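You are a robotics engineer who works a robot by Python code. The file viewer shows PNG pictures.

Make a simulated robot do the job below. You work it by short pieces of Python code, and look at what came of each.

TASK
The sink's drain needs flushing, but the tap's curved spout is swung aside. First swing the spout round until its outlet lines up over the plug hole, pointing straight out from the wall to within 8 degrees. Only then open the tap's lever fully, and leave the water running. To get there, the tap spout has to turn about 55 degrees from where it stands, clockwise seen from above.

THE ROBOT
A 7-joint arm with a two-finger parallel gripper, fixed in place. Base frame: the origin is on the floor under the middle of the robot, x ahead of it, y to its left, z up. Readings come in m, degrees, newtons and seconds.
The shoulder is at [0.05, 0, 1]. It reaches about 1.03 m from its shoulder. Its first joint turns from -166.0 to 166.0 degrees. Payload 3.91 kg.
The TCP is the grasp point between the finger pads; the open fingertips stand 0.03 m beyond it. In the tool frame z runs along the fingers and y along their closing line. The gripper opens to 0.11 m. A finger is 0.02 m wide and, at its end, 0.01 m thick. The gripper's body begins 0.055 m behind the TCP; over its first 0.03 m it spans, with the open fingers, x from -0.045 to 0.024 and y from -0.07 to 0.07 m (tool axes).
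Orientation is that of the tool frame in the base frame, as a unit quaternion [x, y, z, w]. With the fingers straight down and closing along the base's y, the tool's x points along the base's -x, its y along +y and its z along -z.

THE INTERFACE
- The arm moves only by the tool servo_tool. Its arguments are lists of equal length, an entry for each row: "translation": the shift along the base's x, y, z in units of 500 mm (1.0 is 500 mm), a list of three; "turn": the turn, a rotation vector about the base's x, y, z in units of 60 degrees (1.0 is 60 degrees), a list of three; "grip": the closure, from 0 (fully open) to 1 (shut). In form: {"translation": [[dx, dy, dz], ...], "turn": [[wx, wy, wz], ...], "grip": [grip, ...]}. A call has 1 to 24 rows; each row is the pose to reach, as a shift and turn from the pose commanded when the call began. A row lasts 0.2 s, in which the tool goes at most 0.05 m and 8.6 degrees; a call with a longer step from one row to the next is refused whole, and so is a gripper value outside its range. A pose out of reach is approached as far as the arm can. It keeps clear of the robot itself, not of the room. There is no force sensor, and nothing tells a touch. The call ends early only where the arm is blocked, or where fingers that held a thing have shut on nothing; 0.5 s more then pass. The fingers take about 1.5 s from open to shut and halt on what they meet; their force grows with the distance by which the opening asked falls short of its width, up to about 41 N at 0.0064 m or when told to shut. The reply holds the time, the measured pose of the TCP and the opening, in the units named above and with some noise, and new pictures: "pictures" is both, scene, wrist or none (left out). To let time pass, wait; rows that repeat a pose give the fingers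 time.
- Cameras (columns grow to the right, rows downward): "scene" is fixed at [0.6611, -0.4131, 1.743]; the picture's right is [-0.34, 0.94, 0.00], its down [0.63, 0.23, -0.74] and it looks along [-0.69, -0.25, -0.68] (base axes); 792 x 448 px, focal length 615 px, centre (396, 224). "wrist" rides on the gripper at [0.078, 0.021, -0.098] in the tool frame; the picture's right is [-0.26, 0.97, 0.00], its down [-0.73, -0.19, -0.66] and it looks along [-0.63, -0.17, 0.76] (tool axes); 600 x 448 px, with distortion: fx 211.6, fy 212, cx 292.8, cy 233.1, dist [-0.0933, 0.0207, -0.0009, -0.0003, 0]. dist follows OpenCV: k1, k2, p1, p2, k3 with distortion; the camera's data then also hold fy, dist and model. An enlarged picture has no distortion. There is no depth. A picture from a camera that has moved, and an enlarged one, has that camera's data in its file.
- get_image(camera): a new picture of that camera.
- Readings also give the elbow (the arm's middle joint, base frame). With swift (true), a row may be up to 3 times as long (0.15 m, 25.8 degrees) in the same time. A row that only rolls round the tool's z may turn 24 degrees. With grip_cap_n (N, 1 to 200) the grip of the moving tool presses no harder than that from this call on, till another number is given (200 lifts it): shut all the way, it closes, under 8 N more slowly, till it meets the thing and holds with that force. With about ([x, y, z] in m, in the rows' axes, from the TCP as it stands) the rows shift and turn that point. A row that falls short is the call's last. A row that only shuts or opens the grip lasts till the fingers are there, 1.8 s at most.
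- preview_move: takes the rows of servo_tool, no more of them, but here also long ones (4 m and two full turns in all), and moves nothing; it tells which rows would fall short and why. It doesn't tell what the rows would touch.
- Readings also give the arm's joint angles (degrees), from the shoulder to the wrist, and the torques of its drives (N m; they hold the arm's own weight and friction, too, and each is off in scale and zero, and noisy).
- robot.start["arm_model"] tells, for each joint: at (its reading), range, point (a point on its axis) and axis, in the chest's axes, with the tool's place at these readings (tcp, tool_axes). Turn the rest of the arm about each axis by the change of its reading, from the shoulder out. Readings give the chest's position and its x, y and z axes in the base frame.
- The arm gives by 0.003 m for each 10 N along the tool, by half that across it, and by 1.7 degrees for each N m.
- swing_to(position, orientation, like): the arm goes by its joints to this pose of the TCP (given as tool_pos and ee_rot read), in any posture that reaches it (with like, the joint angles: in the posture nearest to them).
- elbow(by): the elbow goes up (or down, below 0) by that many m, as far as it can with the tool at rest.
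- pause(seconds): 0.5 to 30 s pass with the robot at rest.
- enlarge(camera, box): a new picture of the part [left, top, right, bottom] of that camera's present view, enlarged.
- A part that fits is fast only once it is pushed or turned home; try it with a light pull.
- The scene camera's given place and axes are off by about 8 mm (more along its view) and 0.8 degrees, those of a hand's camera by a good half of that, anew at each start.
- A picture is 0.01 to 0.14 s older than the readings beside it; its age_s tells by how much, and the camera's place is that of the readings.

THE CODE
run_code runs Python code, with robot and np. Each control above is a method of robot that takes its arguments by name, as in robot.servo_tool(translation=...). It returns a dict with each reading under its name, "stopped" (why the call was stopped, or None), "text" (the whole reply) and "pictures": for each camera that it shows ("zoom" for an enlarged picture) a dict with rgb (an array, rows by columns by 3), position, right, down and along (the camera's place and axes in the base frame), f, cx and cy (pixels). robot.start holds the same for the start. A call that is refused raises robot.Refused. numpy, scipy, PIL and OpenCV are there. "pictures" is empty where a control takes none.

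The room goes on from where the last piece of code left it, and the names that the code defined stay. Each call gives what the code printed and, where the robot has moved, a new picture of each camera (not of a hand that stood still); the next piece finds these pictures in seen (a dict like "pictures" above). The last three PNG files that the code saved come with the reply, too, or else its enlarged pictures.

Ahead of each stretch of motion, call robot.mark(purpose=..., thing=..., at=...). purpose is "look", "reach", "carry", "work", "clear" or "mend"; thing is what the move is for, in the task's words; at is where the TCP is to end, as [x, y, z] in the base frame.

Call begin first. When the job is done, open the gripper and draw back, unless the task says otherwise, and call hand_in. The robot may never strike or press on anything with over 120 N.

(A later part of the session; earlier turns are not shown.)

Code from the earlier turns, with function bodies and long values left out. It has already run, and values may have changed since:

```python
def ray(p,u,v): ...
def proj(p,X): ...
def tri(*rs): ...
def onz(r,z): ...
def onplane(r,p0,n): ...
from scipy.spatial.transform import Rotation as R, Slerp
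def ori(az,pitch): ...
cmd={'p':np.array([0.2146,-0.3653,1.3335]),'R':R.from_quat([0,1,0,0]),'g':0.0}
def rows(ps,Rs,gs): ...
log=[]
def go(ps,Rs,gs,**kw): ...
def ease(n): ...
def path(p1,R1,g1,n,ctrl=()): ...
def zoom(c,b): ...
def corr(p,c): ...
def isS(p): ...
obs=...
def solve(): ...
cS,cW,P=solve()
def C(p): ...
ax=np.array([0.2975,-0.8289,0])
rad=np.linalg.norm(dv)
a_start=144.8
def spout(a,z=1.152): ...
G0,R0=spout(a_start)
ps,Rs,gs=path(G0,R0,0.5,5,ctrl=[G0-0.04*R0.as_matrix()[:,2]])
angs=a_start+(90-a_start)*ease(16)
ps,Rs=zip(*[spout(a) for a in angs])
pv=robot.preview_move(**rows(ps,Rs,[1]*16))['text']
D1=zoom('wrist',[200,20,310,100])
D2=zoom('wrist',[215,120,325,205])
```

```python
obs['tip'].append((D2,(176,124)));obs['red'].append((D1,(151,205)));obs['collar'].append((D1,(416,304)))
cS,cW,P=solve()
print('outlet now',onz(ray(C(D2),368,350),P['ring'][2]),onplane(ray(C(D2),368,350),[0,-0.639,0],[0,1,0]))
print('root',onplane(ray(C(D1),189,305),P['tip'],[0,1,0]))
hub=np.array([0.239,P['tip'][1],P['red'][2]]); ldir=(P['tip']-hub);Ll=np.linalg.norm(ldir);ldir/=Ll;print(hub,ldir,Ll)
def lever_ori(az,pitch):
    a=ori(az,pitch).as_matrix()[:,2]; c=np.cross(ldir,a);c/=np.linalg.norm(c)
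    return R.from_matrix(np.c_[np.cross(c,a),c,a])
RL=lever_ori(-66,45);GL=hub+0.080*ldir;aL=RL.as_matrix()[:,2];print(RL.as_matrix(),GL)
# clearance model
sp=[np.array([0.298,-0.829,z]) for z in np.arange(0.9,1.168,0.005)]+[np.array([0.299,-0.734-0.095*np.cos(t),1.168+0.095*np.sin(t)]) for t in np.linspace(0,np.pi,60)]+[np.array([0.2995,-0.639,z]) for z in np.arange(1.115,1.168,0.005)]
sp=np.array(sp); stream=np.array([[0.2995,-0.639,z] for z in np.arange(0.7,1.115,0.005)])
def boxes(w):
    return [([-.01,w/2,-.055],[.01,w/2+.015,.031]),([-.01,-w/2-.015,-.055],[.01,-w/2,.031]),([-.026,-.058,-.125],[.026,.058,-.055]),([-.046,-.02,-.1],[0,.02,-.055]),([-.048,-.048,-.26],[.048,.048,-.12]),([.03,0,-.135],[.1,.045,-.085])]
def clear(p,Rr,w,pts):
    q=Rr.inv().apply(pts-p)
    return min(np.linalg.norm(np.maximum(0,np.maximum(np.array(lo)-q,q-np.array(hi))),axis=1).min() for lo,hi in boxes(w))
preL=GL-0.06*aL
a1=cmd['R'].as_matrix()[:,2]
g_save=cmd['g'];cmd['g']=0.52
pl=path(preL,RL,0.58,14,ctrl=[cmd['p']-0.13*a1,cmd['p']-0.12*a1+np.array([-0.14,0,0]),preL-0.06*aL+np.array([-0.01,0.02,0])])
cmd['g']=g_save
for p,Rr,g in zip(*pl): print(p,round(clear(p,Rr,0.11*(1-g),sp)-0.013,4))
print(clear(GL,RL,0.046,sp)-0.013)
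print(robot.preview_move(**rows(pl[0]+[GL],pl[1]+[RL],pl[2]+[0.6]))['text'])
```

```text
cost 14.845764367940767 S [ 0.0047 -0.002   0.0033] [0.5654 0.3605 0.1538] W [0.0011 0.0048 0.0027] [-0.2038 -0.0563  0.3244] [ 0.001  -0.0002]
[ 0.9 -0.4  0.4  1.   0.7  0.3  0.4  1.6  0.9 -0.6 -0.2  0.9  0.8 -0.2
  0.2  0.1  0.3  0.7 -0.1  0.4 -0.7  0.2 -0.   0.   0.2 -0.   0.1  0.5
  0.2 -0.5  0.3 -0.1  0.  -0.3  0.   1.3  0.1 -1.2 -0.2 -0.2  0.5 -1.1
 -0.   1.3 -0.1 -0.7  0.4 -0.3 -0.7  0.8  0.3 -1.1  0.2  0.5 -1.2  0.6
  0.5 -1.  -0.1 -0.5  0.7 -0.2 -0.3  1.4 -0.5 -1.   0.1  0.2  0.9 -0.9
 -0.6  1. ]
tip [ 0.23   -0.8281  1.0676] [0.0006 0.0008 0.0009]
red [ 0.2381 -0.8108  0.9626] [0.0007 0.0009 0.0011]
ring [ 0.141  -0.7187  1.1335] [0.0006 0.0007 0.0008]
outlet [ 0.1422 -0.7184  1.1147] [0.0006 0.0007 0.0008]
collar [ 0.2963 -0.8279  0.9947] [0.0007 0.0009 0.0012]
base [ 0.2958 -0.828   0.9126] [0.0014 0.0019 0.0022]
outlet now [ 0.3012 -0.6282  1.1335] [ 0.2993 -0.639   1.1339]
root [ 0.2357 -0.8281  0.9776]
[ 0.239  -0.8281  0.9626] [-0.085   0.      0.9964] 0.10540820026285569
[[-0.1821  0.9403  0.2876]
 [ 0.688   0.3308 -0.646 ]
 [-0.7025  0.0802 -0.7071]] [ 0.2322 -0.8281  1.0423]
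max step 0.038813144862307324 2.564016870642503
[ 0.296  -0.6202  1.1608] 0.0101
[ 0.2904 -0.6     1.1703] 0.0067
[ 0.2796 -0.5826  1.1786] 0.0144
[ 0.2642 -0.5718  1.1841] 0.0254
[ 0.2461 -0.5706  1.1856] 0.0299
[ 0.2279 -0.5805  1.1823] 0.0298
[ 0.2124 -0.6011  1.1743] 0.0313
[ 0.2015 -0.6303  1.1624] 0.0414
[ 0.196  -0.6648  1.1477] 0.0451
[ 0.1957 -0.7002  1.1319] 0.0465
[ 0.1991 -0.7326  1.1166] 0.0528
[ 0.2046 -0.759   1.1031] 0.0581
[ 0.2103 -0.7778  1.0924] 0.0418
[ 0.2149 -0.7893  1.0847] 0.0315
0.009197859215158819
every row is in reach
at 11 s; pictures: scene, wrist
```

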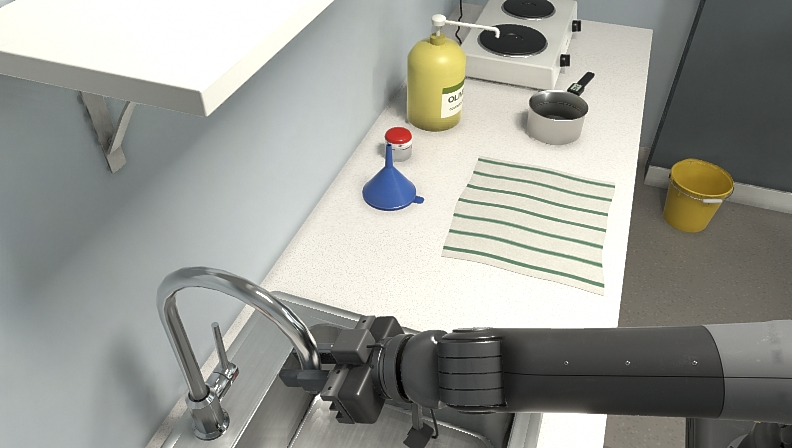

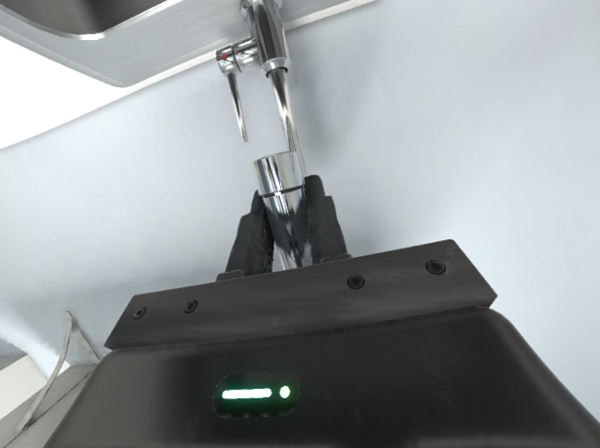

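```python
hub=np.array([0.2375,-0.8281,0.9626]); ldir=(P['tip']-hub);ldir/=np.linalg.norm(ldir)
RL=lever_ori(-66,45);aL=RL.as_matrix()[:,2];GL=hub+0.080*ldir-0.008*aL;preL=GL-0.055*aL
p0=cmd['p'].copy();Rr0=cmd['R']
cmd['g']=0.45
pl=path(preL,RL,0.62,15,ctrl=[p0-0.07*a1,p0-0.14*a1,p0-0.11*a1+np.array([-0.16,0,0]),preL-0.06*aL+np.array([-0.01,0.02,0])])
cl=[clear(p,Rr,0.11*(1-g),sp)-0.013 for p,Rr,g in zip(*pl)];print(np.array(cl))
assert min(cl)>0.012
robot.mark(purpose='clear',thing="tap spout",at=list(map(float,p0)))
r=go([p0],[Rr0],[0.45])
assert r['width']>0.05
robot.mark(purpose='reach',thing="tap's lever",at=list(map(float,GL)))
r=go(*pl)
```

```text
max step 0.04091006031445037 2.4263882335425606
[0.015  0.0143 0.0154 0.0229 0.0312 0.0367 0.0354 0.033  0.0382 0.0523
 0.048  0.0549 0.0592 0.0474 0.0351]
t: 12.8
tool_pos: [0.2979, -0.6382, 1.1514]
ee_rot: [0.598, 0.595, -0.38, 0.379]
width: 0.0611
joint angles: [9.4, 29.3, -68.5, 103.5, 164.8, -4.0, -134.1]
joint torques: [1.24, -15.68, -5.72, -10.15, -0.21, 0.79, 0.18]
elbow: [0.2599, -0.069, 1.3582]
joints allow a turn about the tool's z of: [300.0, -90.0]
chest position: [0.0003, -0.0002, 1.0]
chest axes: [[1.0, 0.0004, 0.0], [-0.0004, 1.0, 0.0001], [0.0, -0.0001, 1.0]]
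stopped None err [ 0.0004  0.0008 -0.0006] [ 0.07   -0.0623 -0.2486]
t: 18.2
tool_pos: [0.2127, -0.7869, 1.0863]
ee_rot: [0.539, 0.751, -0.19, 0.331]
width: 0.0434
joint angles: [112.7, 46.4, 57.5, 73.9, 131.3, -35.4, -159.7]
joint torques: [1.33, -26.03, 7.26, -9.1, -0.3, 0.81, 0.19]
elbow: [-0.0443, -0.3084, 1.2729]
joints allow a turn about the tool's z of: [350.0, -20.0]
chest position: [0.0003, -0.0002, 1.0]
chest axes: [[1.0, 0.0004, 0.0], [-0.0004, 1.0, 0.0], [0.0, 0.0, 1.0]]
stopped None err [-0.001   0.0005 -0.0006] [ 0.2393 -0.2106  0.185 ]
at 18 s; pictures: scene, wrist
```

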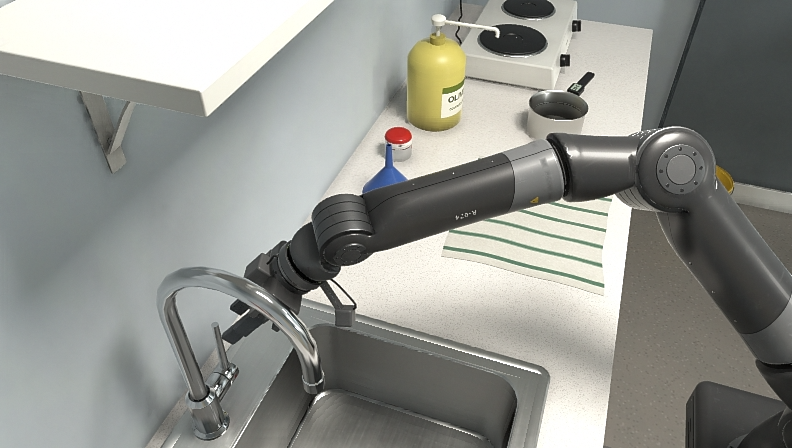

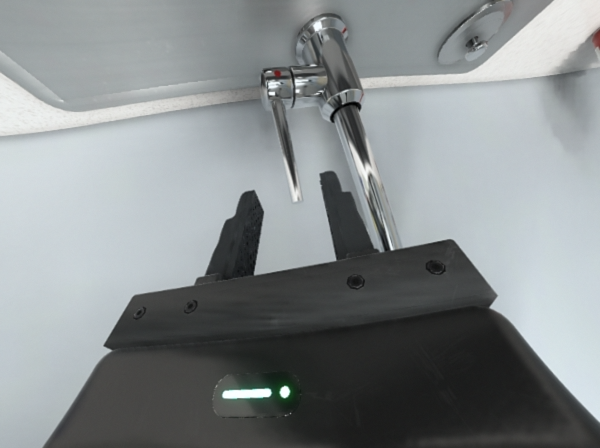

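```python
E1=zoom('wrist',[245,40,375,135]);E2=zoom('wrist',[235,150,355,240]);E3=zoom('scene',[170,280,370,420])
for nme in ('red','collar','tip'): print(nme,proj(C(E1),P[nme]),proj(C(E2),P[nme]))
print(proj(C(E3),[0.2963,-0.638,1.1335]))
def lev(th,piv=0):
    Q=R.from_rotvec([-np.radians(th),0,0]); gp=hub+0.080*ldir
    Rr=Q*RL*R.from_rotvec([0,np.radians(piv),0])
    return hub+Q.apply(gp-hub)-0.008*Rr.as_matrix()[:,2],Rr
for th,piv in [(0,0),(15,0),(30,0),(45,0),(60,10),(75,25),(90,40)]:
    p,Rr=lev(th,piv);print(th,p,Rr.as_matrix()[:,2],'cam',p+Rr.apply([.1,.02,-.1]),round(clear(p,Rr,0.01,sp)-.013,3),round(clear(p,Rr,0.01,stream)-.005,3))
```

```text
red [152.2442 174.7524] [ 205.3012 -397.4193]
collar [439.8464 352.1843] [ 547.6027 -186.2415]
tip [237.857  730.3188] [307.1967 263.8105]
[538.6089 301.4846]
0 [ 0.2295 -0.8229  1.0481] [ 0.2876 -0.646  -0.7071] cam [ 0.1995 -0.6833  1.0497] 0.028 0.08
15 [ 0.2295 -0.801   1.0438] [ 0.2876 -0.807  -0.5158] cam [ 0.1995 -0.6657  1.0093] 0.026 0.059
30 [ 0.2295 -0.7809  1.034 ] [ 0.2876 -0.913  -0.2894] cam [ 0.1995 -0.6592  0.9656] 0.033 0.044
45 [ 0.2295 -0.764   1.0194] [ 0.2876 -0.9568 -0.0432] cam [ 0.1995 -0.6641  0.9218] 0.044 0.036
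60 [ 0.2298 -0.7512  1.0022] [ 0.2484 -0.9679  0.0392] cam [ 0.199  -0.6601  0.8966] 0.053 0.028
75 [ 0.2304 -0.7432  0.9829] [ 0.176  -0.9834  0.0445] cam [ 0.2012 -0.6515  0.8773] 0.059 0.018
90 [ 0.2311 -0.7403  0.9621] [ 0.0915 -0.9942  0.0569] cam [ 0.2068 -0.6481  0.8559] 0.06 0.009
at 18 s; pictures: 036_zoom.png, 037_zoom.png, 038_zoom.png
```

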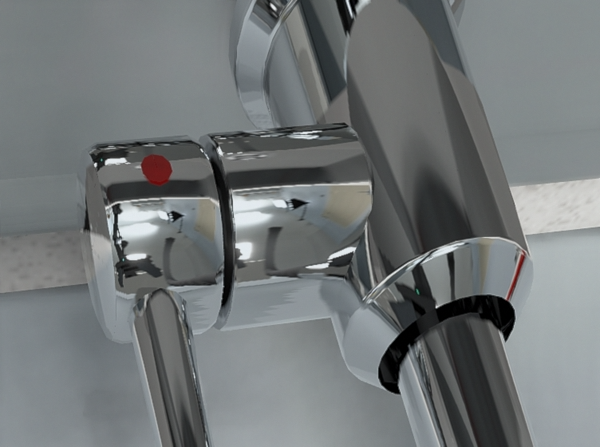

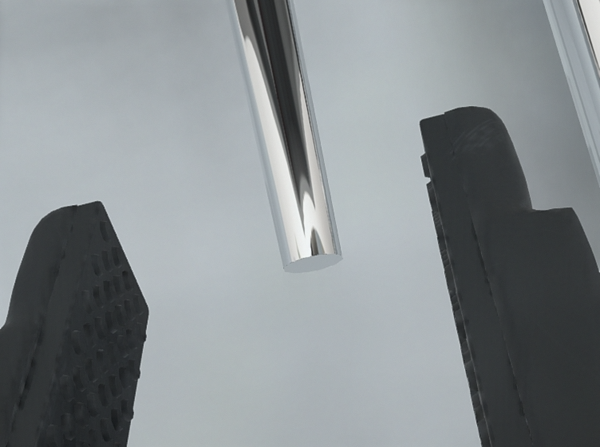

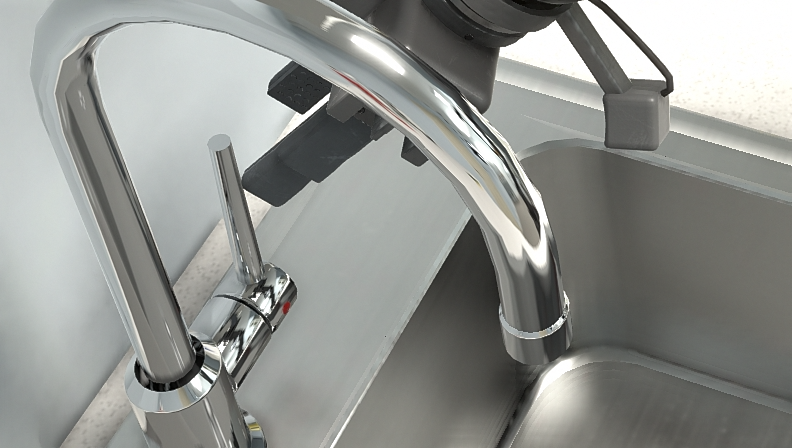

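```python
hub=hub+np.array([0.001,0,0])
GL,_=lev(0)
robot.mark(purpose='reach',thing="tap's lever",at=list(map(float,GL)))
ps,Rs,gs=path(GL,RL,0.68,4)
r=go(ps+[GL],Rs+[RL],gs+[1.0],grip_cap_n=15)
```

```text
max step 0.016415970659924305 3.895368034302951e-15
t: 21.8
tool_pos: [0.2301, -0.8229, 1.0478]
ee_rot: [0.538, 0.752, -0.193, 0.328]
width: 0.0115
joint angles: [107.2, 52.4, 54.7, 67.0, 128.1, -35.5, -159.9]
joint torques: [1.04, -27.44, 7.29, -8.94, -0.1, 0.69, 0.21]
elbow: [-0.0212, -0.3421, 1.237]
joints allow a turn about the tool's z of: [350.0, -20.0]
chest position: [0.0003, -0.0002, 1.0]
chest axes: [[1.0, 0.0004, 0.0], [-0.0004, 1.0, 0.0], [0.0, 0.0, 1.0]]
stopped None err [-0.0004  0.     -0.0003] [0.1511 0.2926 0.1529]
at 22 s; pictures: scene, wrist
```

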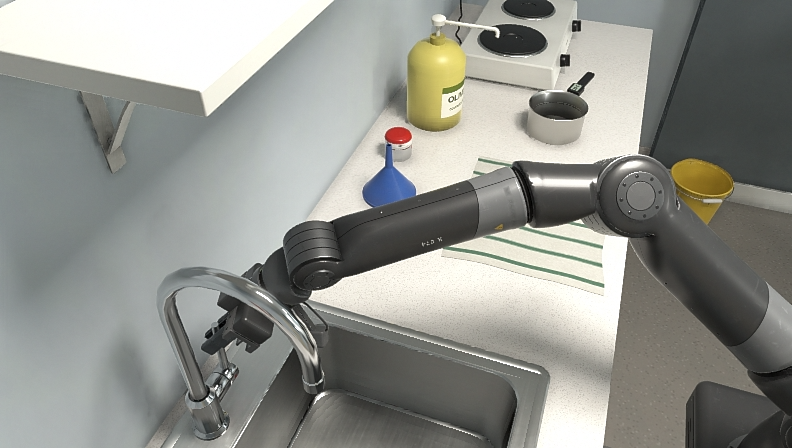

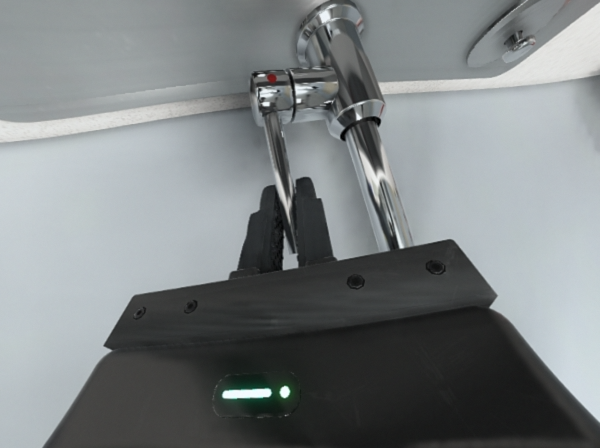

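```python
BOX=[170,55,450,265]
F0=zoom('wrist',BOX)
robot.mark(purpose='work',thing="tap's lever",at=list(map(float,lev(7)[0])))
ps,Rs=zip(*[lev(t) for t in (2,4.7,7)])
r=go(list(ps),list(Rs),[1]*3)
F1=zoom('wrist',BOX);F2=zoom('scene',[170,300,370,440])
```

```text
t: 23.0
tool_pos: [0.2292, -0.8135, 1.0464]
ee_rot: [0.518, 0.736, -0.24, 0.364]
width: 0.0116
joint angles: [107.4, 47.6, 48.8, 75.4, 121.9, -22.8, -150.5]
joint torques: [-0.32, -25.08, 7.17, -6.73, 0.19, -0.12, 0.13]
elbow: [-0.0174, -0.3234, 1.263]
joints allow a turn about the tool's z of: [350.0, -30.0]
chest position: [0.0003, -0.0003, 1.0]
chest axes: [[1.0, 0.0004, 0.0], [-0.0004, 1.0, 0.0002], [0.0, -0.0002, 1.0]]
stopped None err [-0.0013 -0.0009 -0.0004] [-0.2294 -0.0681 -0.0951]
at 23 s; pictures: scene, wrist, 041_zoom.png, 043_zoom.png, 044_zoom.png
```

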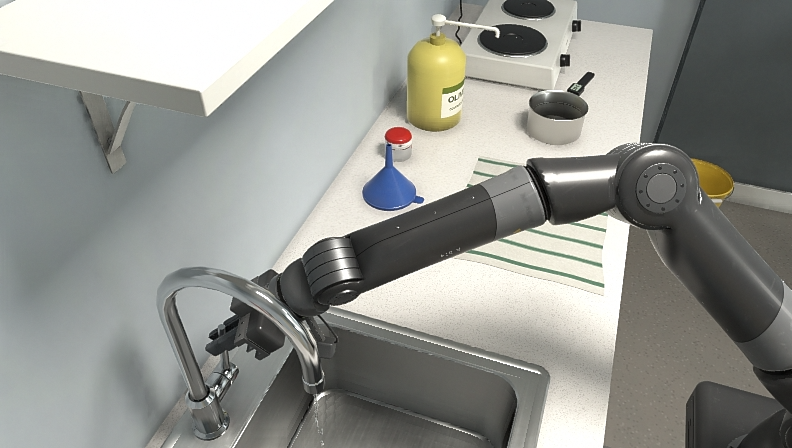

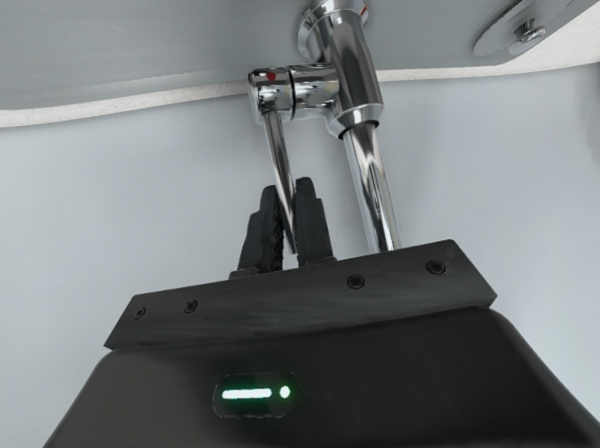

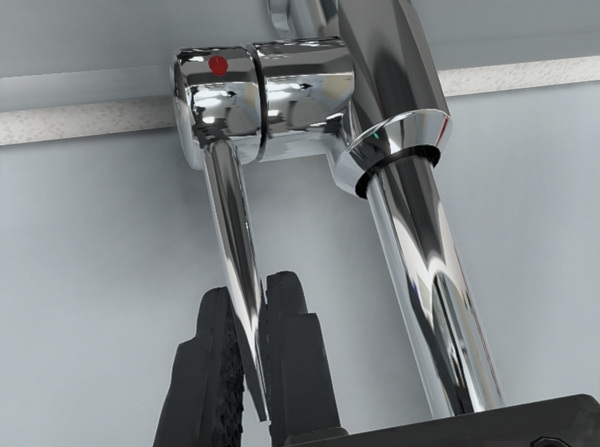

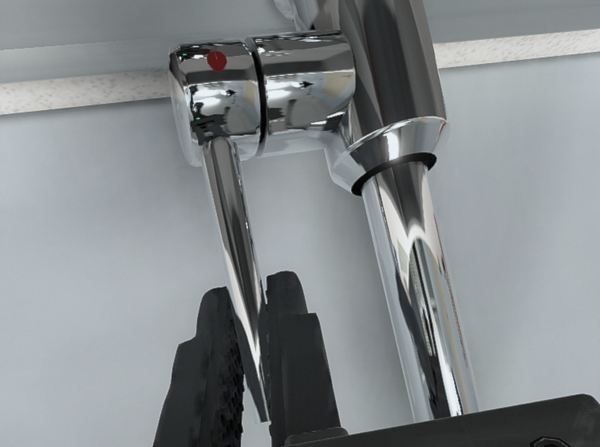

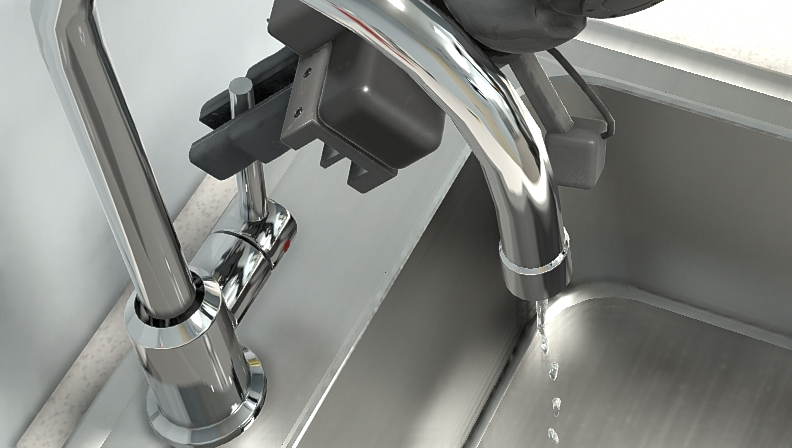

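```python
ths=np.linspace(7,31,7)[1:]
ps,Rs=zip(*[lev(t) for t in ths])
print(robot.preview_move(**rows(ps,Rs,[1]*len(ps)))['text'])
robot.mark(purpose='work',thing="tap's lever",at=list(map(float,ps[-1])))
r=go(list(ps),list(Rs),[1]*len(ps))
F1=zoom('wrist',BOX);F2=zoom('scene',[170,300,370,440])
```

```text
every row is in reach
t: 27.1
tool_pos: [0.2288, -0.7805, 1.0312]
ee_rot: [0.434, 0.67, -0.384, 0.463]
width: 0.0115
joint angles: [56.0, 39.5, -31.7, 95.2, 153.2, 30.6, -146.4]
joint torques: [-1.15, -28.58, -3.85, -9.71, 0.15, 1.51, -0.02]
elbow: [0.1994, -0.2535, 1.3039]
joints allow a turn about the tool's z of: [340.0, -120.0]
chest position: [0.0003, -0.0004, 1.0]
chest axes: [[1.0, 0.0004, -0.0001], [-0.0004, 1.0, 0.0004], [0.0001, -0.0004, 1.0]]
stopped None err [-0.0017 -0.0008 -0.002 ] [ 0.2563 -0.3644 -0.1236]
at 27 s; pictures: scene, wrist, 048_zoom.png, 049_zoom.png
```

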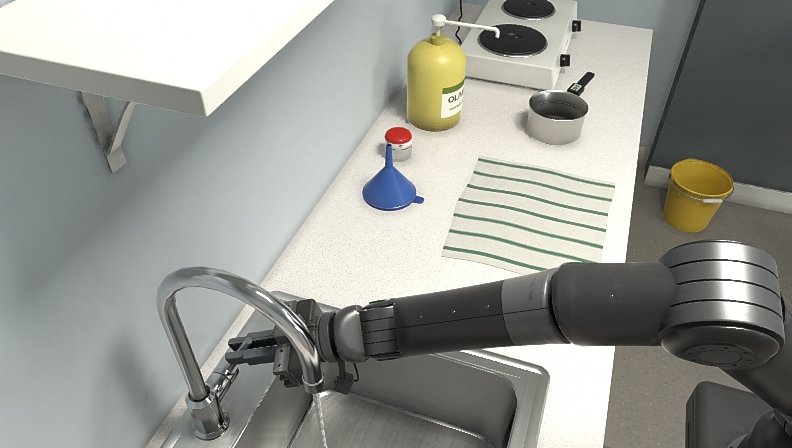

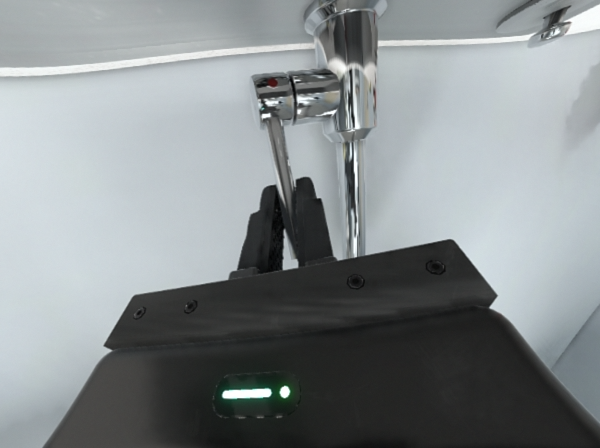

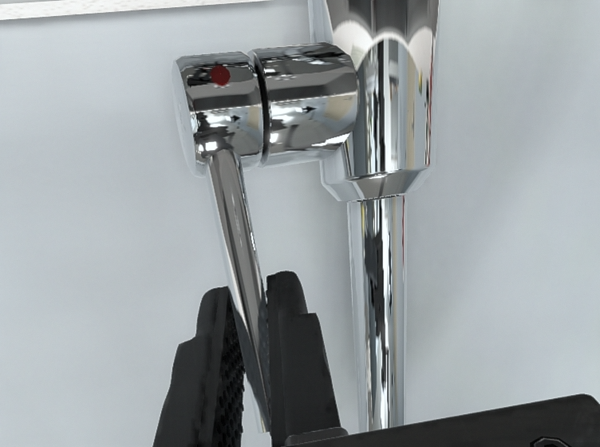

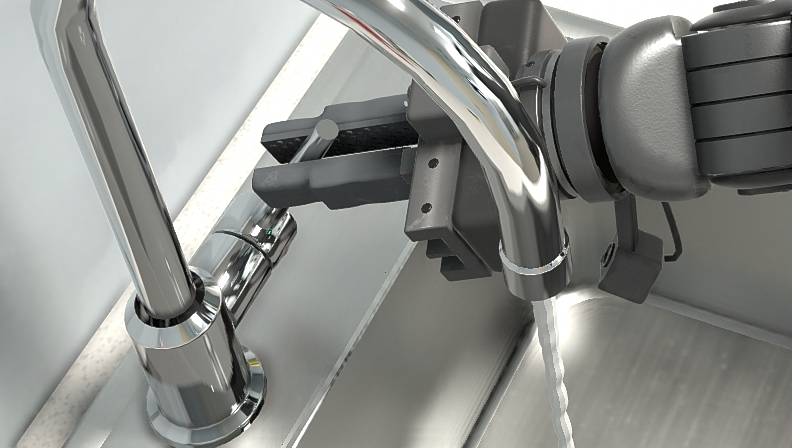

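```python
def tipang(p,u,v):
    X=onplane(ray(C(p),u,v),[0.230,0,0],[1,0,0]);d=X-hub;return np.degrees(np.arctan2(d[1],d[2])),np.hypot(d[1],d[2])
print(tipang(E3,219,142),tipang(F2,326,128))
def step(ths,pivs=None):
    global r,F1,F2
    pivs=pivs if pivs is not None else [0]*len(ths)
    ps,Rs=zip(*[lev(t,q) for t,q in zip(ths,pivs)])
    pv=robot.preview_move(**rows(ps,Rs,[1]*len(ps)))['text'];print(pv);assert 'every row' in pv
    robot.mark(purpose='work',thing="tap's lever",at=list(map(float,ps[-1])))
    r=go(list(ps),list(Rs),[1]*len(ps))
    t=np.radians(ths[-1]);e=np.array(r['tool_pos'])-cmd['p'];print('lag',e@[0,np.cos(t),-np.sin(t)],'radial',e@[0,np.sin(t),np.cos(t)])
    F1=zoom('wrist',BOX);F2=zoom('scene',[170,300,370,440])
step([34.5,38.5,42.5,46])
```

```text
(np.float64(-0.10348871365062634), np.float64(0.10433501938308036)) (np.float64(28.716789938191937), np.float64(0.10440016288478868))
would fall short: row 3, 4 (row 3: joint 5 at its end (1 is at the shoulder); short by 0.004 m and 3.0 degrees; another posture of the arm reaches the last pose)
Traceback (most recent call last):
  File "code19", line 13, in <module>
    step([34.5,38.5,42.5,46])
    ~~~~^^^^^^^^^^^^^^^^^^^^^
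  File "code19", line 8, in step
    pv=robot.preview_move(**rows(ps,Rs,[1]*len(ps)))['text'];print(pv);assert 'every row' in pv
                                                                              ^^^^^^^^^^^^^^^^^
AssertionError
at 27 s; pictures: scene, wrist
```

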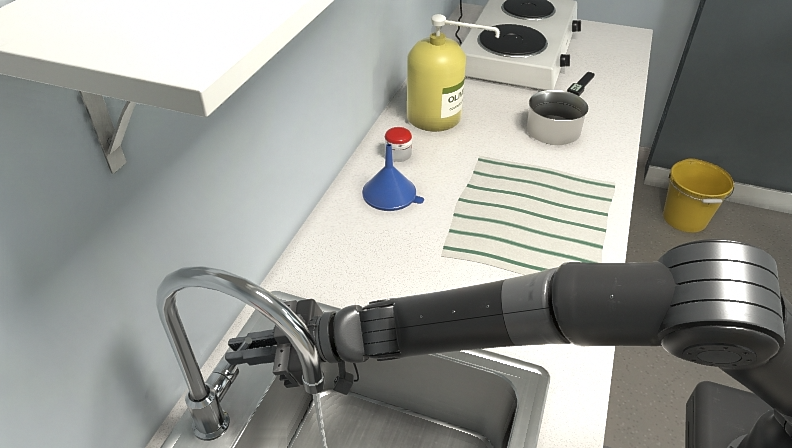

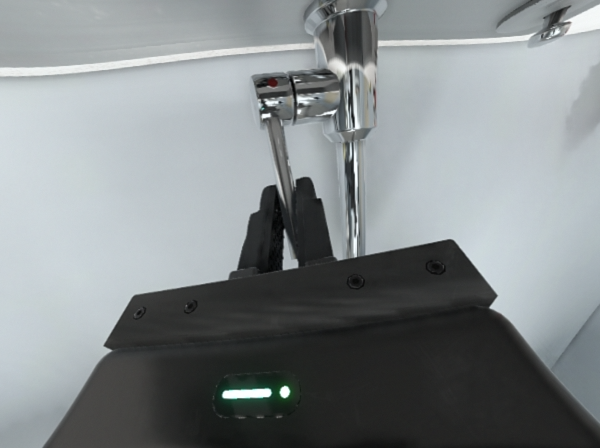

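```python
print(tipang(F2,241,85))
G1=zoom('scene',[215,320,295,390])
am=robot.start['arm_model']
def fk(q):
    T=np.eye(4);pts=[];axs=[]
    for i in range(7):
        a=np.array(am['axis'][i]);p=np.array(am['point'][i])
        pts.append(T[:3,:3]@p+T[:3,3]+[0,0,1]);axs.append(T[:3,:3]@a)
        Q=R.from_rotvec(a/np.linalg.norm(a)*np.radians(q[i]-am['at'][i])).as_matrix();M=np.eye(4);M[:3,:3]=Q;M[:3,3]=p-Q@p;T=T@M
    return T[:3,:3]@am['tcp']+T[:3,3]+[0,0,1],R.from_matrix(T[:3,:3]@np.array(am['tool_axes']).T),np.array(pts),np.array(axs)
print(fk(r['joint angles'])[0])
for k in (0.5,0.75,1.0,1.2):
    ths=np.arange(35,92,4);ps,Rs=zip(*[lev(t,k*(t-31)) for t in ths])
    print(k,robot.preview_move(**rows(ps,Rs,[1]*len(ps)))['text'])
    print([ (int(t),round(float(clear(p,Rr,0.01,sp))-.013,3),round(float(clear(p,Rr,0.01,stream))-.005,3)) for t,p,Rr in list(zip(ths,ps,Rs))[::2]])
```

```text
(np.float64(5.883615990557137), np.float64(0.10472469456385022))
[ 0.2289 -0.7816  1.0317]
0.5 would fall short: row 5, 6, 7, 8, 9, 10, 11, 12, 13, 14, 15 (row 5: joint 5 at its end (1 is at the shoulder); short by 0.005 m and 2.0 degrees; another posture of the arm reaches the last pose)
[(35, 0.035, 0.039), (43, 0.041, 0.034), (51, 0.047, 0.029), (59, 0.052, 0.025), (67, 0.056, 0.022), (75, 0.059, 0.019), (83, 0.06, 0.016), (91, 0.06, 0.014)]
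0.75 would fall short: row 8, 9, 10, 11, 12, 13, 14, 15 (row 8: joint 5 at its end (1 is at the shoulder); short by 0.004 m and 1.0 degrees; another posture of the arm reaches the last pose)
[(35, 0.035, 0.039), (43, 0.038, 0.033), (51, 0.044, 0.027), (59, 0.051, 0.022), (67, 0.055, 0.017), (75, 0.057, 0.013), (83, 0.059, 0.009), (91, 0.059, 0.005)]
1.0 every row is in reach
[(35, 0.035, 0.038), (43, 0.034, 0.031), (51, 0.034, 0.024), (59, 0.038, 0.018), (67, 0.047, 0.012), (75, 0.056, 0.006), (83, 0.059, 0.001), (91, 0.059, -0.004)]
1.2 every row is in reach
[(35, 0.035, 0.038), (43, 0.03, 0.03), (51, 0.026, 0.022), (59, 0.025, 0.015), (67, 0.029, 0.007), (75, 0.034, 0.0), (83, 0.038, -0.005), (91, 0.041, -0.005)]
at 27 s; pictures: scene, wrist, 053_zoom.png
```

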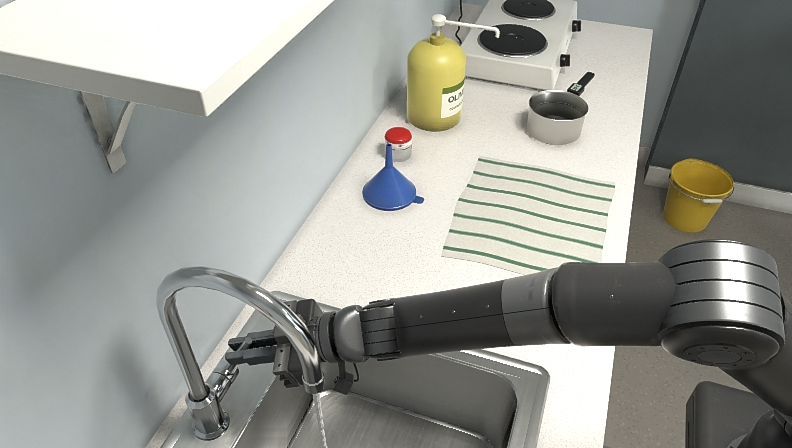

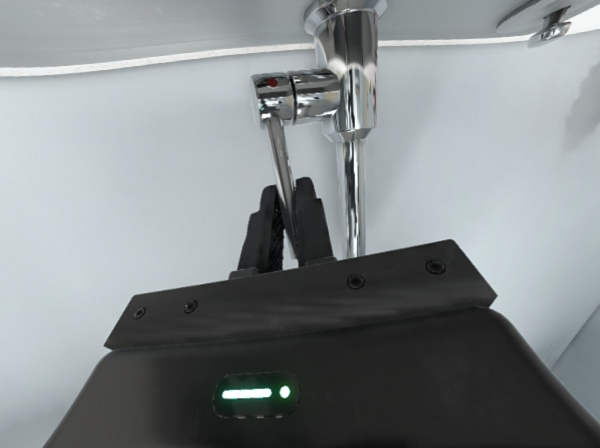

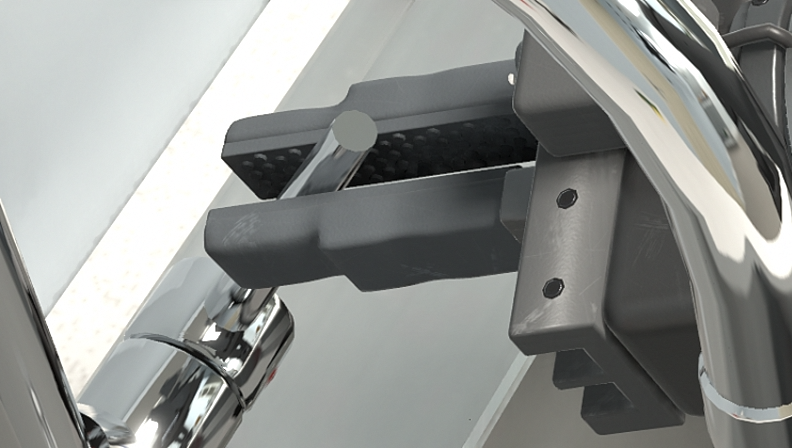

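```python
ths=[34,37.5,41]
step(ths,[t-31 for t in ths])
G1=zoom('scene',[215,320,295,390])
```

```text
every row is in reach
t: 28.1
tool_pos: [0.2285, -0.7698, 1.0244]
ee_rot: [0.429, 0.674, -0.403, 0.446]
width: 0.0116
joint angles: [48.9, 41.5, -40.4, 97.6, 155.3, 31.9, -145.2]
joint torques: [-1.16, -25.19, -4.0, -8.63, -0.22, 0.97, -0.19]
elbow: [0.2278, -0.2422, 1.294]
joints allow a turn about the tool's z of: [330.0, -120.0]
chest position: [0.0003, -0.0004, 1.0]
chest axes: [[1.0, 0.0004, 0.0], [-0.0004, 1.0, 0.0003], [0.0, -0.0003, 1.0]]
stopped None err [-0.0023 -0.0015 -0.0006] [ 0.1718 -0.8564  0.1812]
lag -0.000691426321209545 radial -0.001458307692343134
at 28 s; pictures: scene, wrist, 061_zoom.png, 062_zoom.png, 063_zoom.png
```

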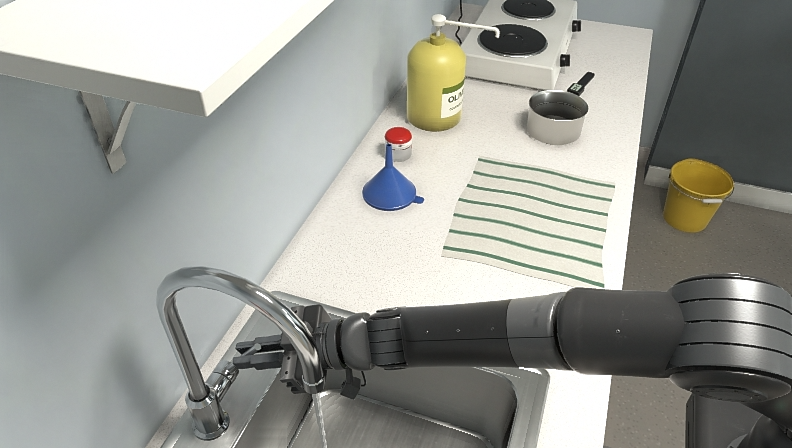

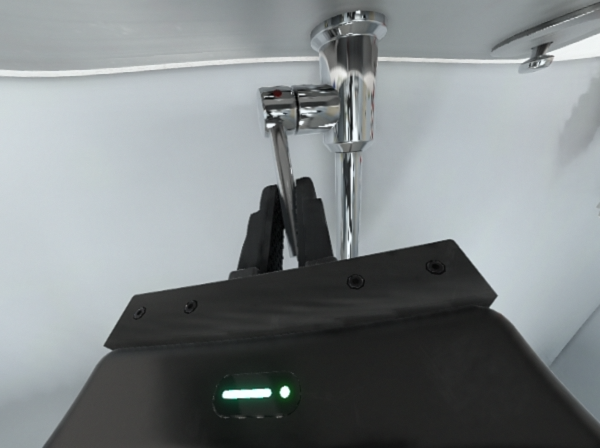

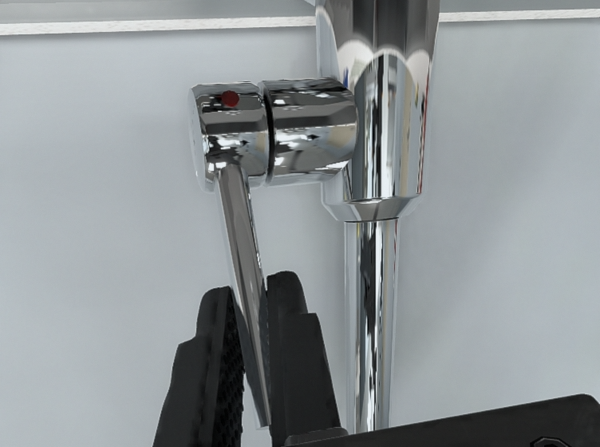

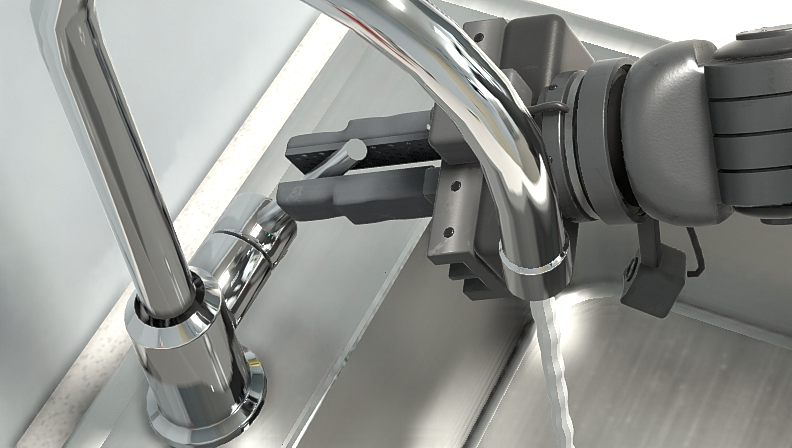

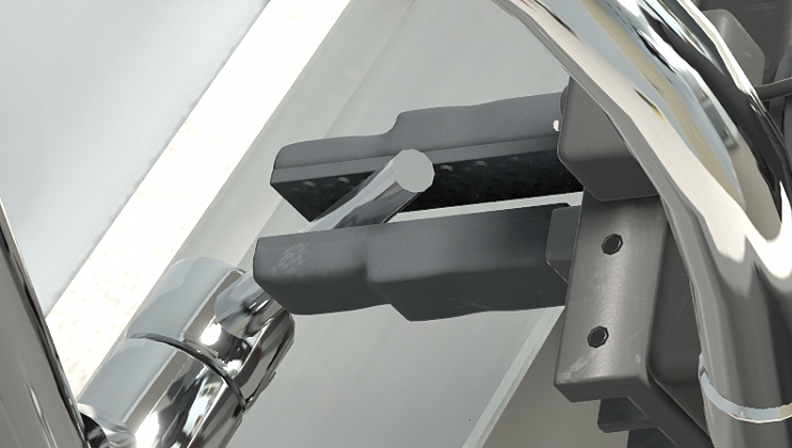

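```python
print(tipang(G1,353,130),tipang(G1,413,170))
def lev(th,piv=0):
    Q=R.from_rotvec([-np.radians(th),0,0])
    Rr=Q*RL*R.from_rotvec([0,np.radians(piv),0])
    return hub+np.array([-0.0012,0,0])+Q.apply(0.0793*ldir)-0.008*Rr.as_matrix()[:,2],Rr
ths=[44,47.5,51,54]
step(ths,[10+0.9*(t-41) for t in ths])
G1=zoom('scene',[215,330,295,400])
```

```text
(np.float64(28.9495378330605), np.float64(0.10390037722618667)) (np.float64(37.51899662526395), np.float64(0.10437268674158232))
every row is in reach
t: 29.3
tool_pos: [0.2278, -0.7588, 1.0144]
ee_rot: [0.422, 0.668, -0.443, 0.424]
width: 0.0124
joint angles: [39.4, 47.1, -52.6, 100.6, 161.6, 34.7, -144.4]
joint torques: [-6.06, -18.65, -0.94, -4.59, -1.25, 0.57, -0.07]
elbow: [0.283, -0.2306, 1.2679]
joints allow a turn about the tool's z of: [320.0, -120.0]
chest position: [0.0002, -0.0002, 1.0]
chest axes: [[1.0, 0.0004, 0.0002], [-0.0004, 1.0, 0.0001], [-0.0002, -0.0001, 1.0]]
stopped None err [-0.0023 -0.0023  0.0032] [-0.4647 -0.4552 -0.1596]
lag -0.0039634119140504 radial 7.335957283948254e-05
at 29 s; pictures: scene, wrist, 067_zoom.png, 068_zoom.png, 069_zoom.png
```

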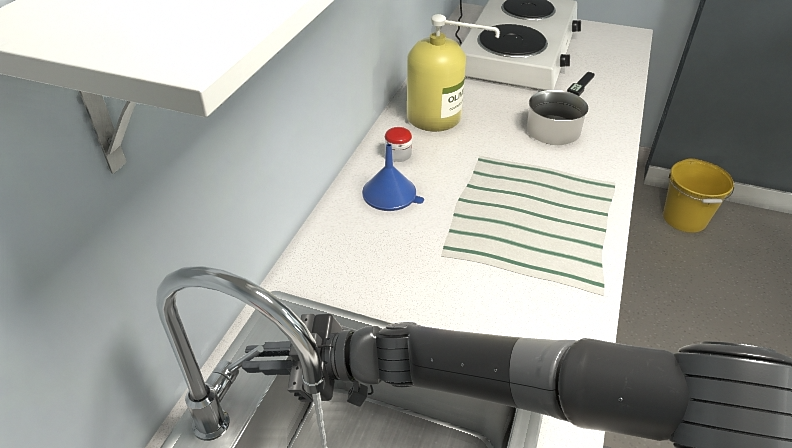

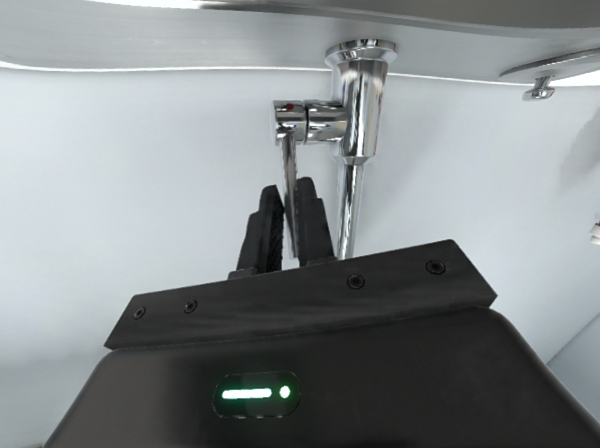

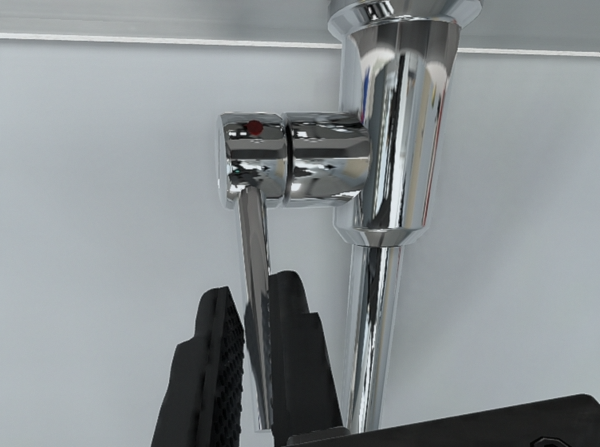

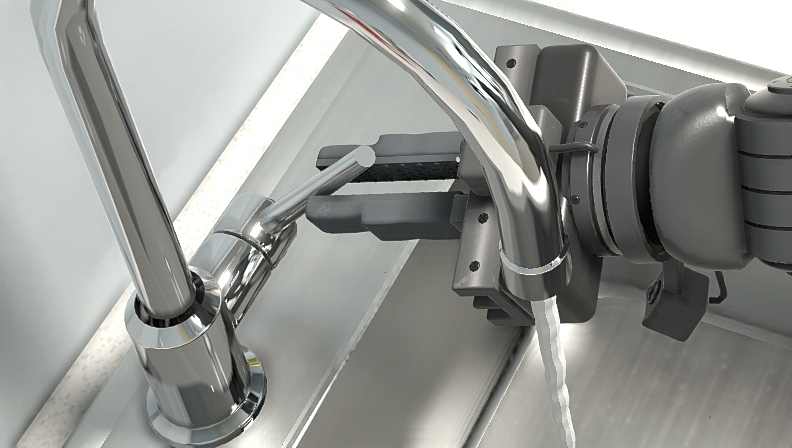

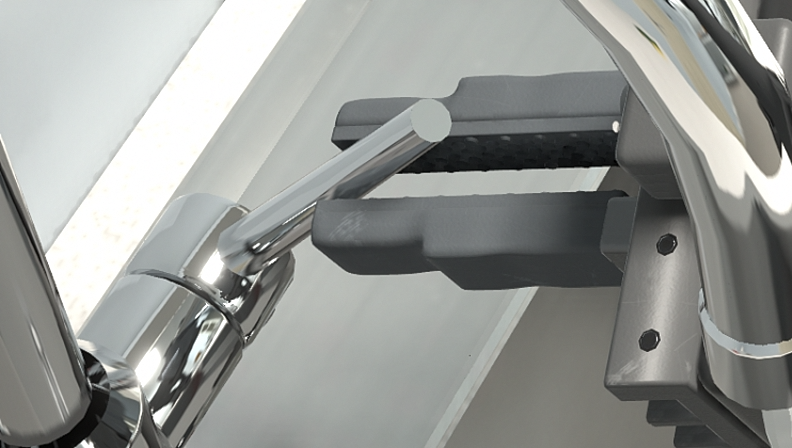

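```python
print(tipang(G1,432,120))
# rough gravity model from the free readings, then the force at the tool
def reg(q):
    p,Rr,pts,axs=fk(q);g=np.array([0,0,9.81])
    ms=[(pts[3],3),(pts[4],4),(pts[5],5),(p-0.11*Rr.as_matrix()[:,2],7)]
    Y=np.array([[axs[j]@np.cross(c-pts[j],g) if j<k else 0 for c,k in ms] for j in range(7)])
    J=np.array([np.cross(axs[j],p-pts[j]) for j in range(7)])
    return Y,J
free=[robot.start]+[l for l in log if l['width']>0.03]+[log[5]]
m=np.linalg.lstsq(np.vstack([reg(l['joint angles'])[0] for l in free]),np.concatenate([l['joint torques'] for l in free]),rcond=None)[0];print(m)
for l,th in zip(log[5:],(0,6,29,37.5,40)):
    Y,J=reg(l['joint angles']);F=np.linalg.lstsq(J,np.array(l['joint torques'])-Y@m,rcond=None)[0];t=np.radians(th)
    print(l['t'],F,'along arc',F@[0,np.cos(t),-np.sin(t)])
# way out
Q=R.from_rotvec([-np.radians(40),0,0]);lv=np.array([hub+np.array([-.001,0,0])+Q.apply(s*ldir) for s in np.arange(0,0.106,0.003)])
p0=cmd['p'].copy();Rr0=cmd['R'];a=Rr0.as_matrix()[:,2];print(p0,a)
end=np.array([0.13,-0.60,1.15]);Re=ori(-75,32)
gs_=cmd['g'];cmd['g']=0.6
plo=path(end,Re,0.0,10,ctrl=[p0-0.06*a+np.array([0,0,0.01])])
cmd['g']=gs_
for p,Rr,g in zip([p0]+plo[0],[Rr0]+plo[1],[0.6]+plo[2]):
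    w=.11*(1-g);print(p,round(clear(p,Rr,w,sp)-.013,3),round(clear(p,Rr,w,stream)-.006,3),round(clear(p,Rr,w,lv)-.005,3))
print(robot.preview_move(**rows(*plo))['text'])
```

```text
(np.float64(40.35036541501716), np.float64(0.1045606317889827))
[-0.3838  5.0068  0.0176  1.0544]
21.8 [-0.798  -0.6358 -0.3778] along arc -0.6358206166900919
23.0 [-0.4734  5.7064 -2.4277] along arc 5.9289105639919795
27.1 [-0.1775  8.9136  4.1449] along arc 5.786514544142493
28.1 [1.0102 5.3987 0.6226] along arc 3.9040357885421284
29.3 [ 5.888   9.6953 -8.1376] along arc 12.657718604461689
[ 0.2301 -0.7565  1.0112] [ 0.1931 -0.9468 -0.2574]
max step 0.032397742385139816 2.6826184809031997
[ 0.2301 -0.7565  1.0112] 0.039 0.023 0.011
[ 0.2283 -0.7491  1.0148] 0.036 0.023 0.014
[ 0.2248 -0.7383  1.0209] 0.035 0.025 0.019
[ 0.219  -0.7244  1.0301] 0.04 0.029 0.027
[ 0.2105 -0.7077  1.0427] 0.039 0.034 0.033
[ 0.1993 -0.689   1.0586] 0.041 0.045 0.048
[ 0.1857 -0.6689  1.0772] 0.053 0.053 0.072
[ 0.1706 -0.6486  1.0973] 0.055 0.06 0.099
[ 0.1551 -0.6293  1.1176] 0.061 0.068 0.128
[ 0.141  -0.6126  1.1358] 0.073 0.082 0.154
[ 0.13 -0.6   1.15] 0.084 0.097 0.174
every row is in reach
at 29 s; pictures: scene, wrist
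```

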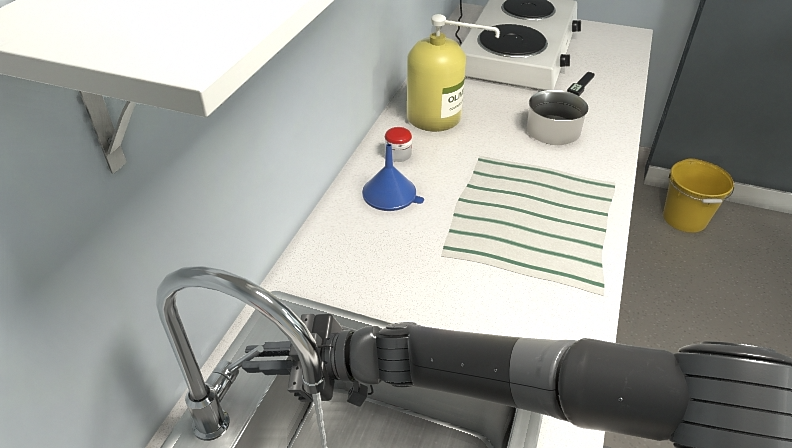

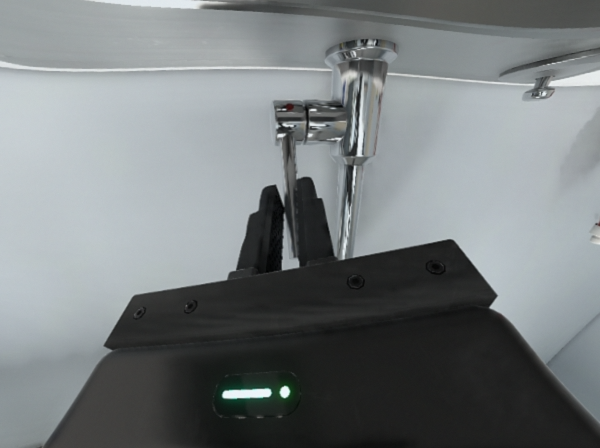

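```python
robot.mark(purpose='clear',thing="tap's lever",at=list(map(float,end)))
r=go([p0]+plo[0],[Rr0]+plo[1],[0.6]+plo[2])
H1=zoom('scene',[215,330,295,400]);H2=zoom('scene',[270,350,370,448]);H3=zoom('wrist',[200,0,560,260])
```

```text
t: 32.8
tool_pos: [0.1274, -0.6019, 1.149]
ee_rot: [0.532, 0.695, -0.294, 0.386]
width: 0.11
joint angles: [46.9, 4.6, -40.7, 115.4, 75.5, 12.8, -79.3]
joint torques: [0.71, -11.7, -0.84, -11.4, 0.1, -0.06, 0.14]
elbow: [0.0734, -0.0666, 1.4178]
joints allow a turn about the tool's z of: [250.0, -90.0]
chest position: [0.0003, -0.0001, 1.0]
chest axes: [[1.0, 0.0004, 0.0], [-0.0004, 1.0, 0.0], [0.0, 0.0, 1.0]]
stopped None err [-0.0026 -0.0019 -0.001 ] [ 0.0249 -0.1144  0.199 ]
at 33 s; pictures: scene, wrist, 074_zoom.png, 075_zoom.png, 076_zoom.png
```

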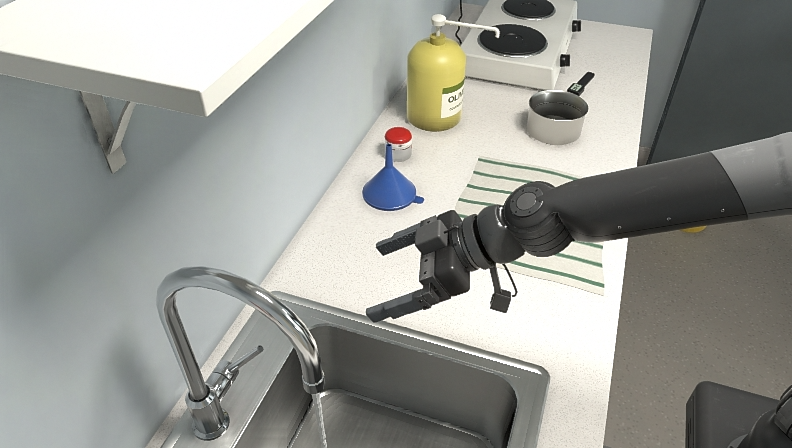

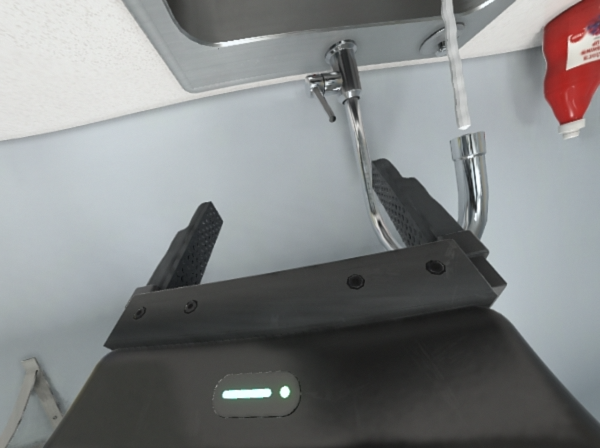

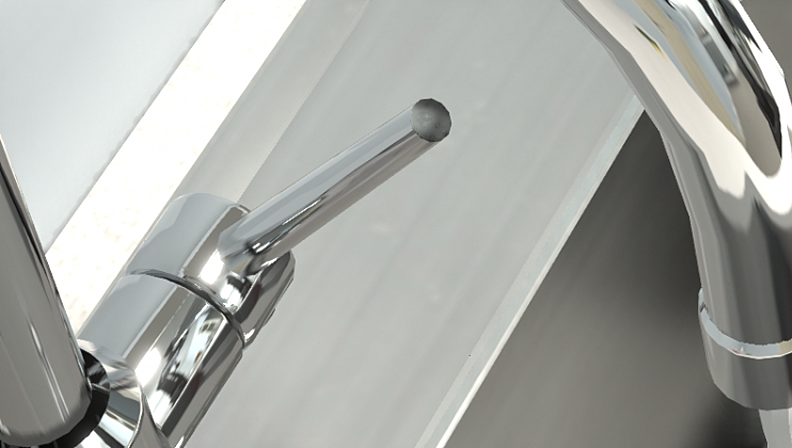

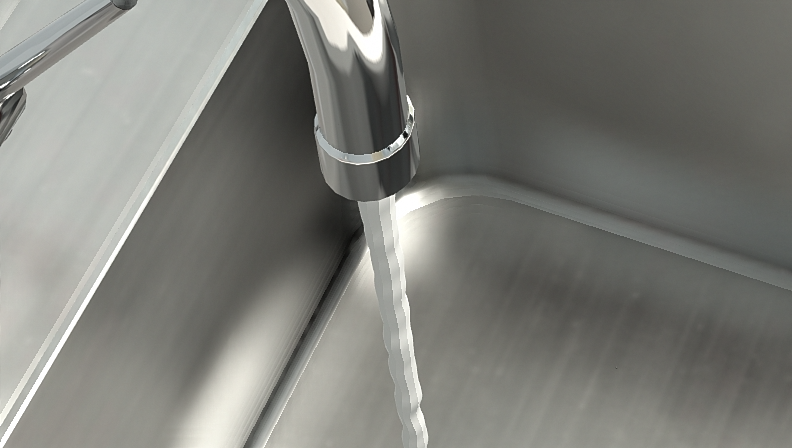

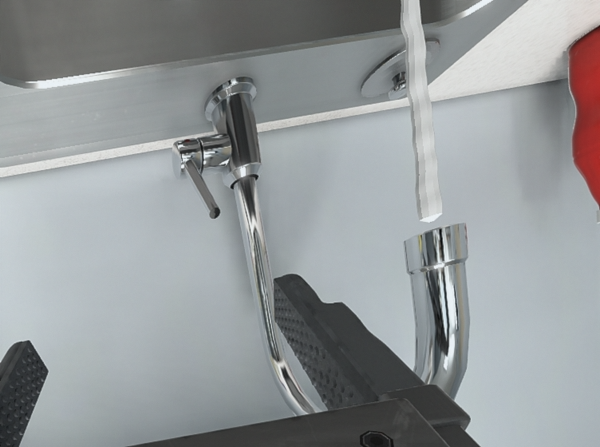

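```python
print('lever',tipang(H1,431,120))
X,e=tri(ray(C(H2),365,123),ray(C(H3),438,265));print(X,e)
for Y in (X,onz(ray(C(H2),365,123),P['ring'][2])):
    d=Y-P['collar'];print(Y,np.degrees(np.arctan2(d[0],d[1])),np.hypot(*d[:2]))
```

```text
lever (np.float64(40.282644775451125), np.float64(0.10429770191964187))
[ 0.3011 -0.6372  1.1351] [5.1833843945153436e-05, 5.183384394523057e-05]
[ 0.3011 -0.6372  1.1351] 1.4577095388538175 0.19072255184876993
[ 0.3001 -0.6379  1.1335] 1.1644617833967992 0.19005114808934315
at 33 s; pictures: none, as the robot has not moved
```

Request:
hand_in()

```text
Handed in.
```

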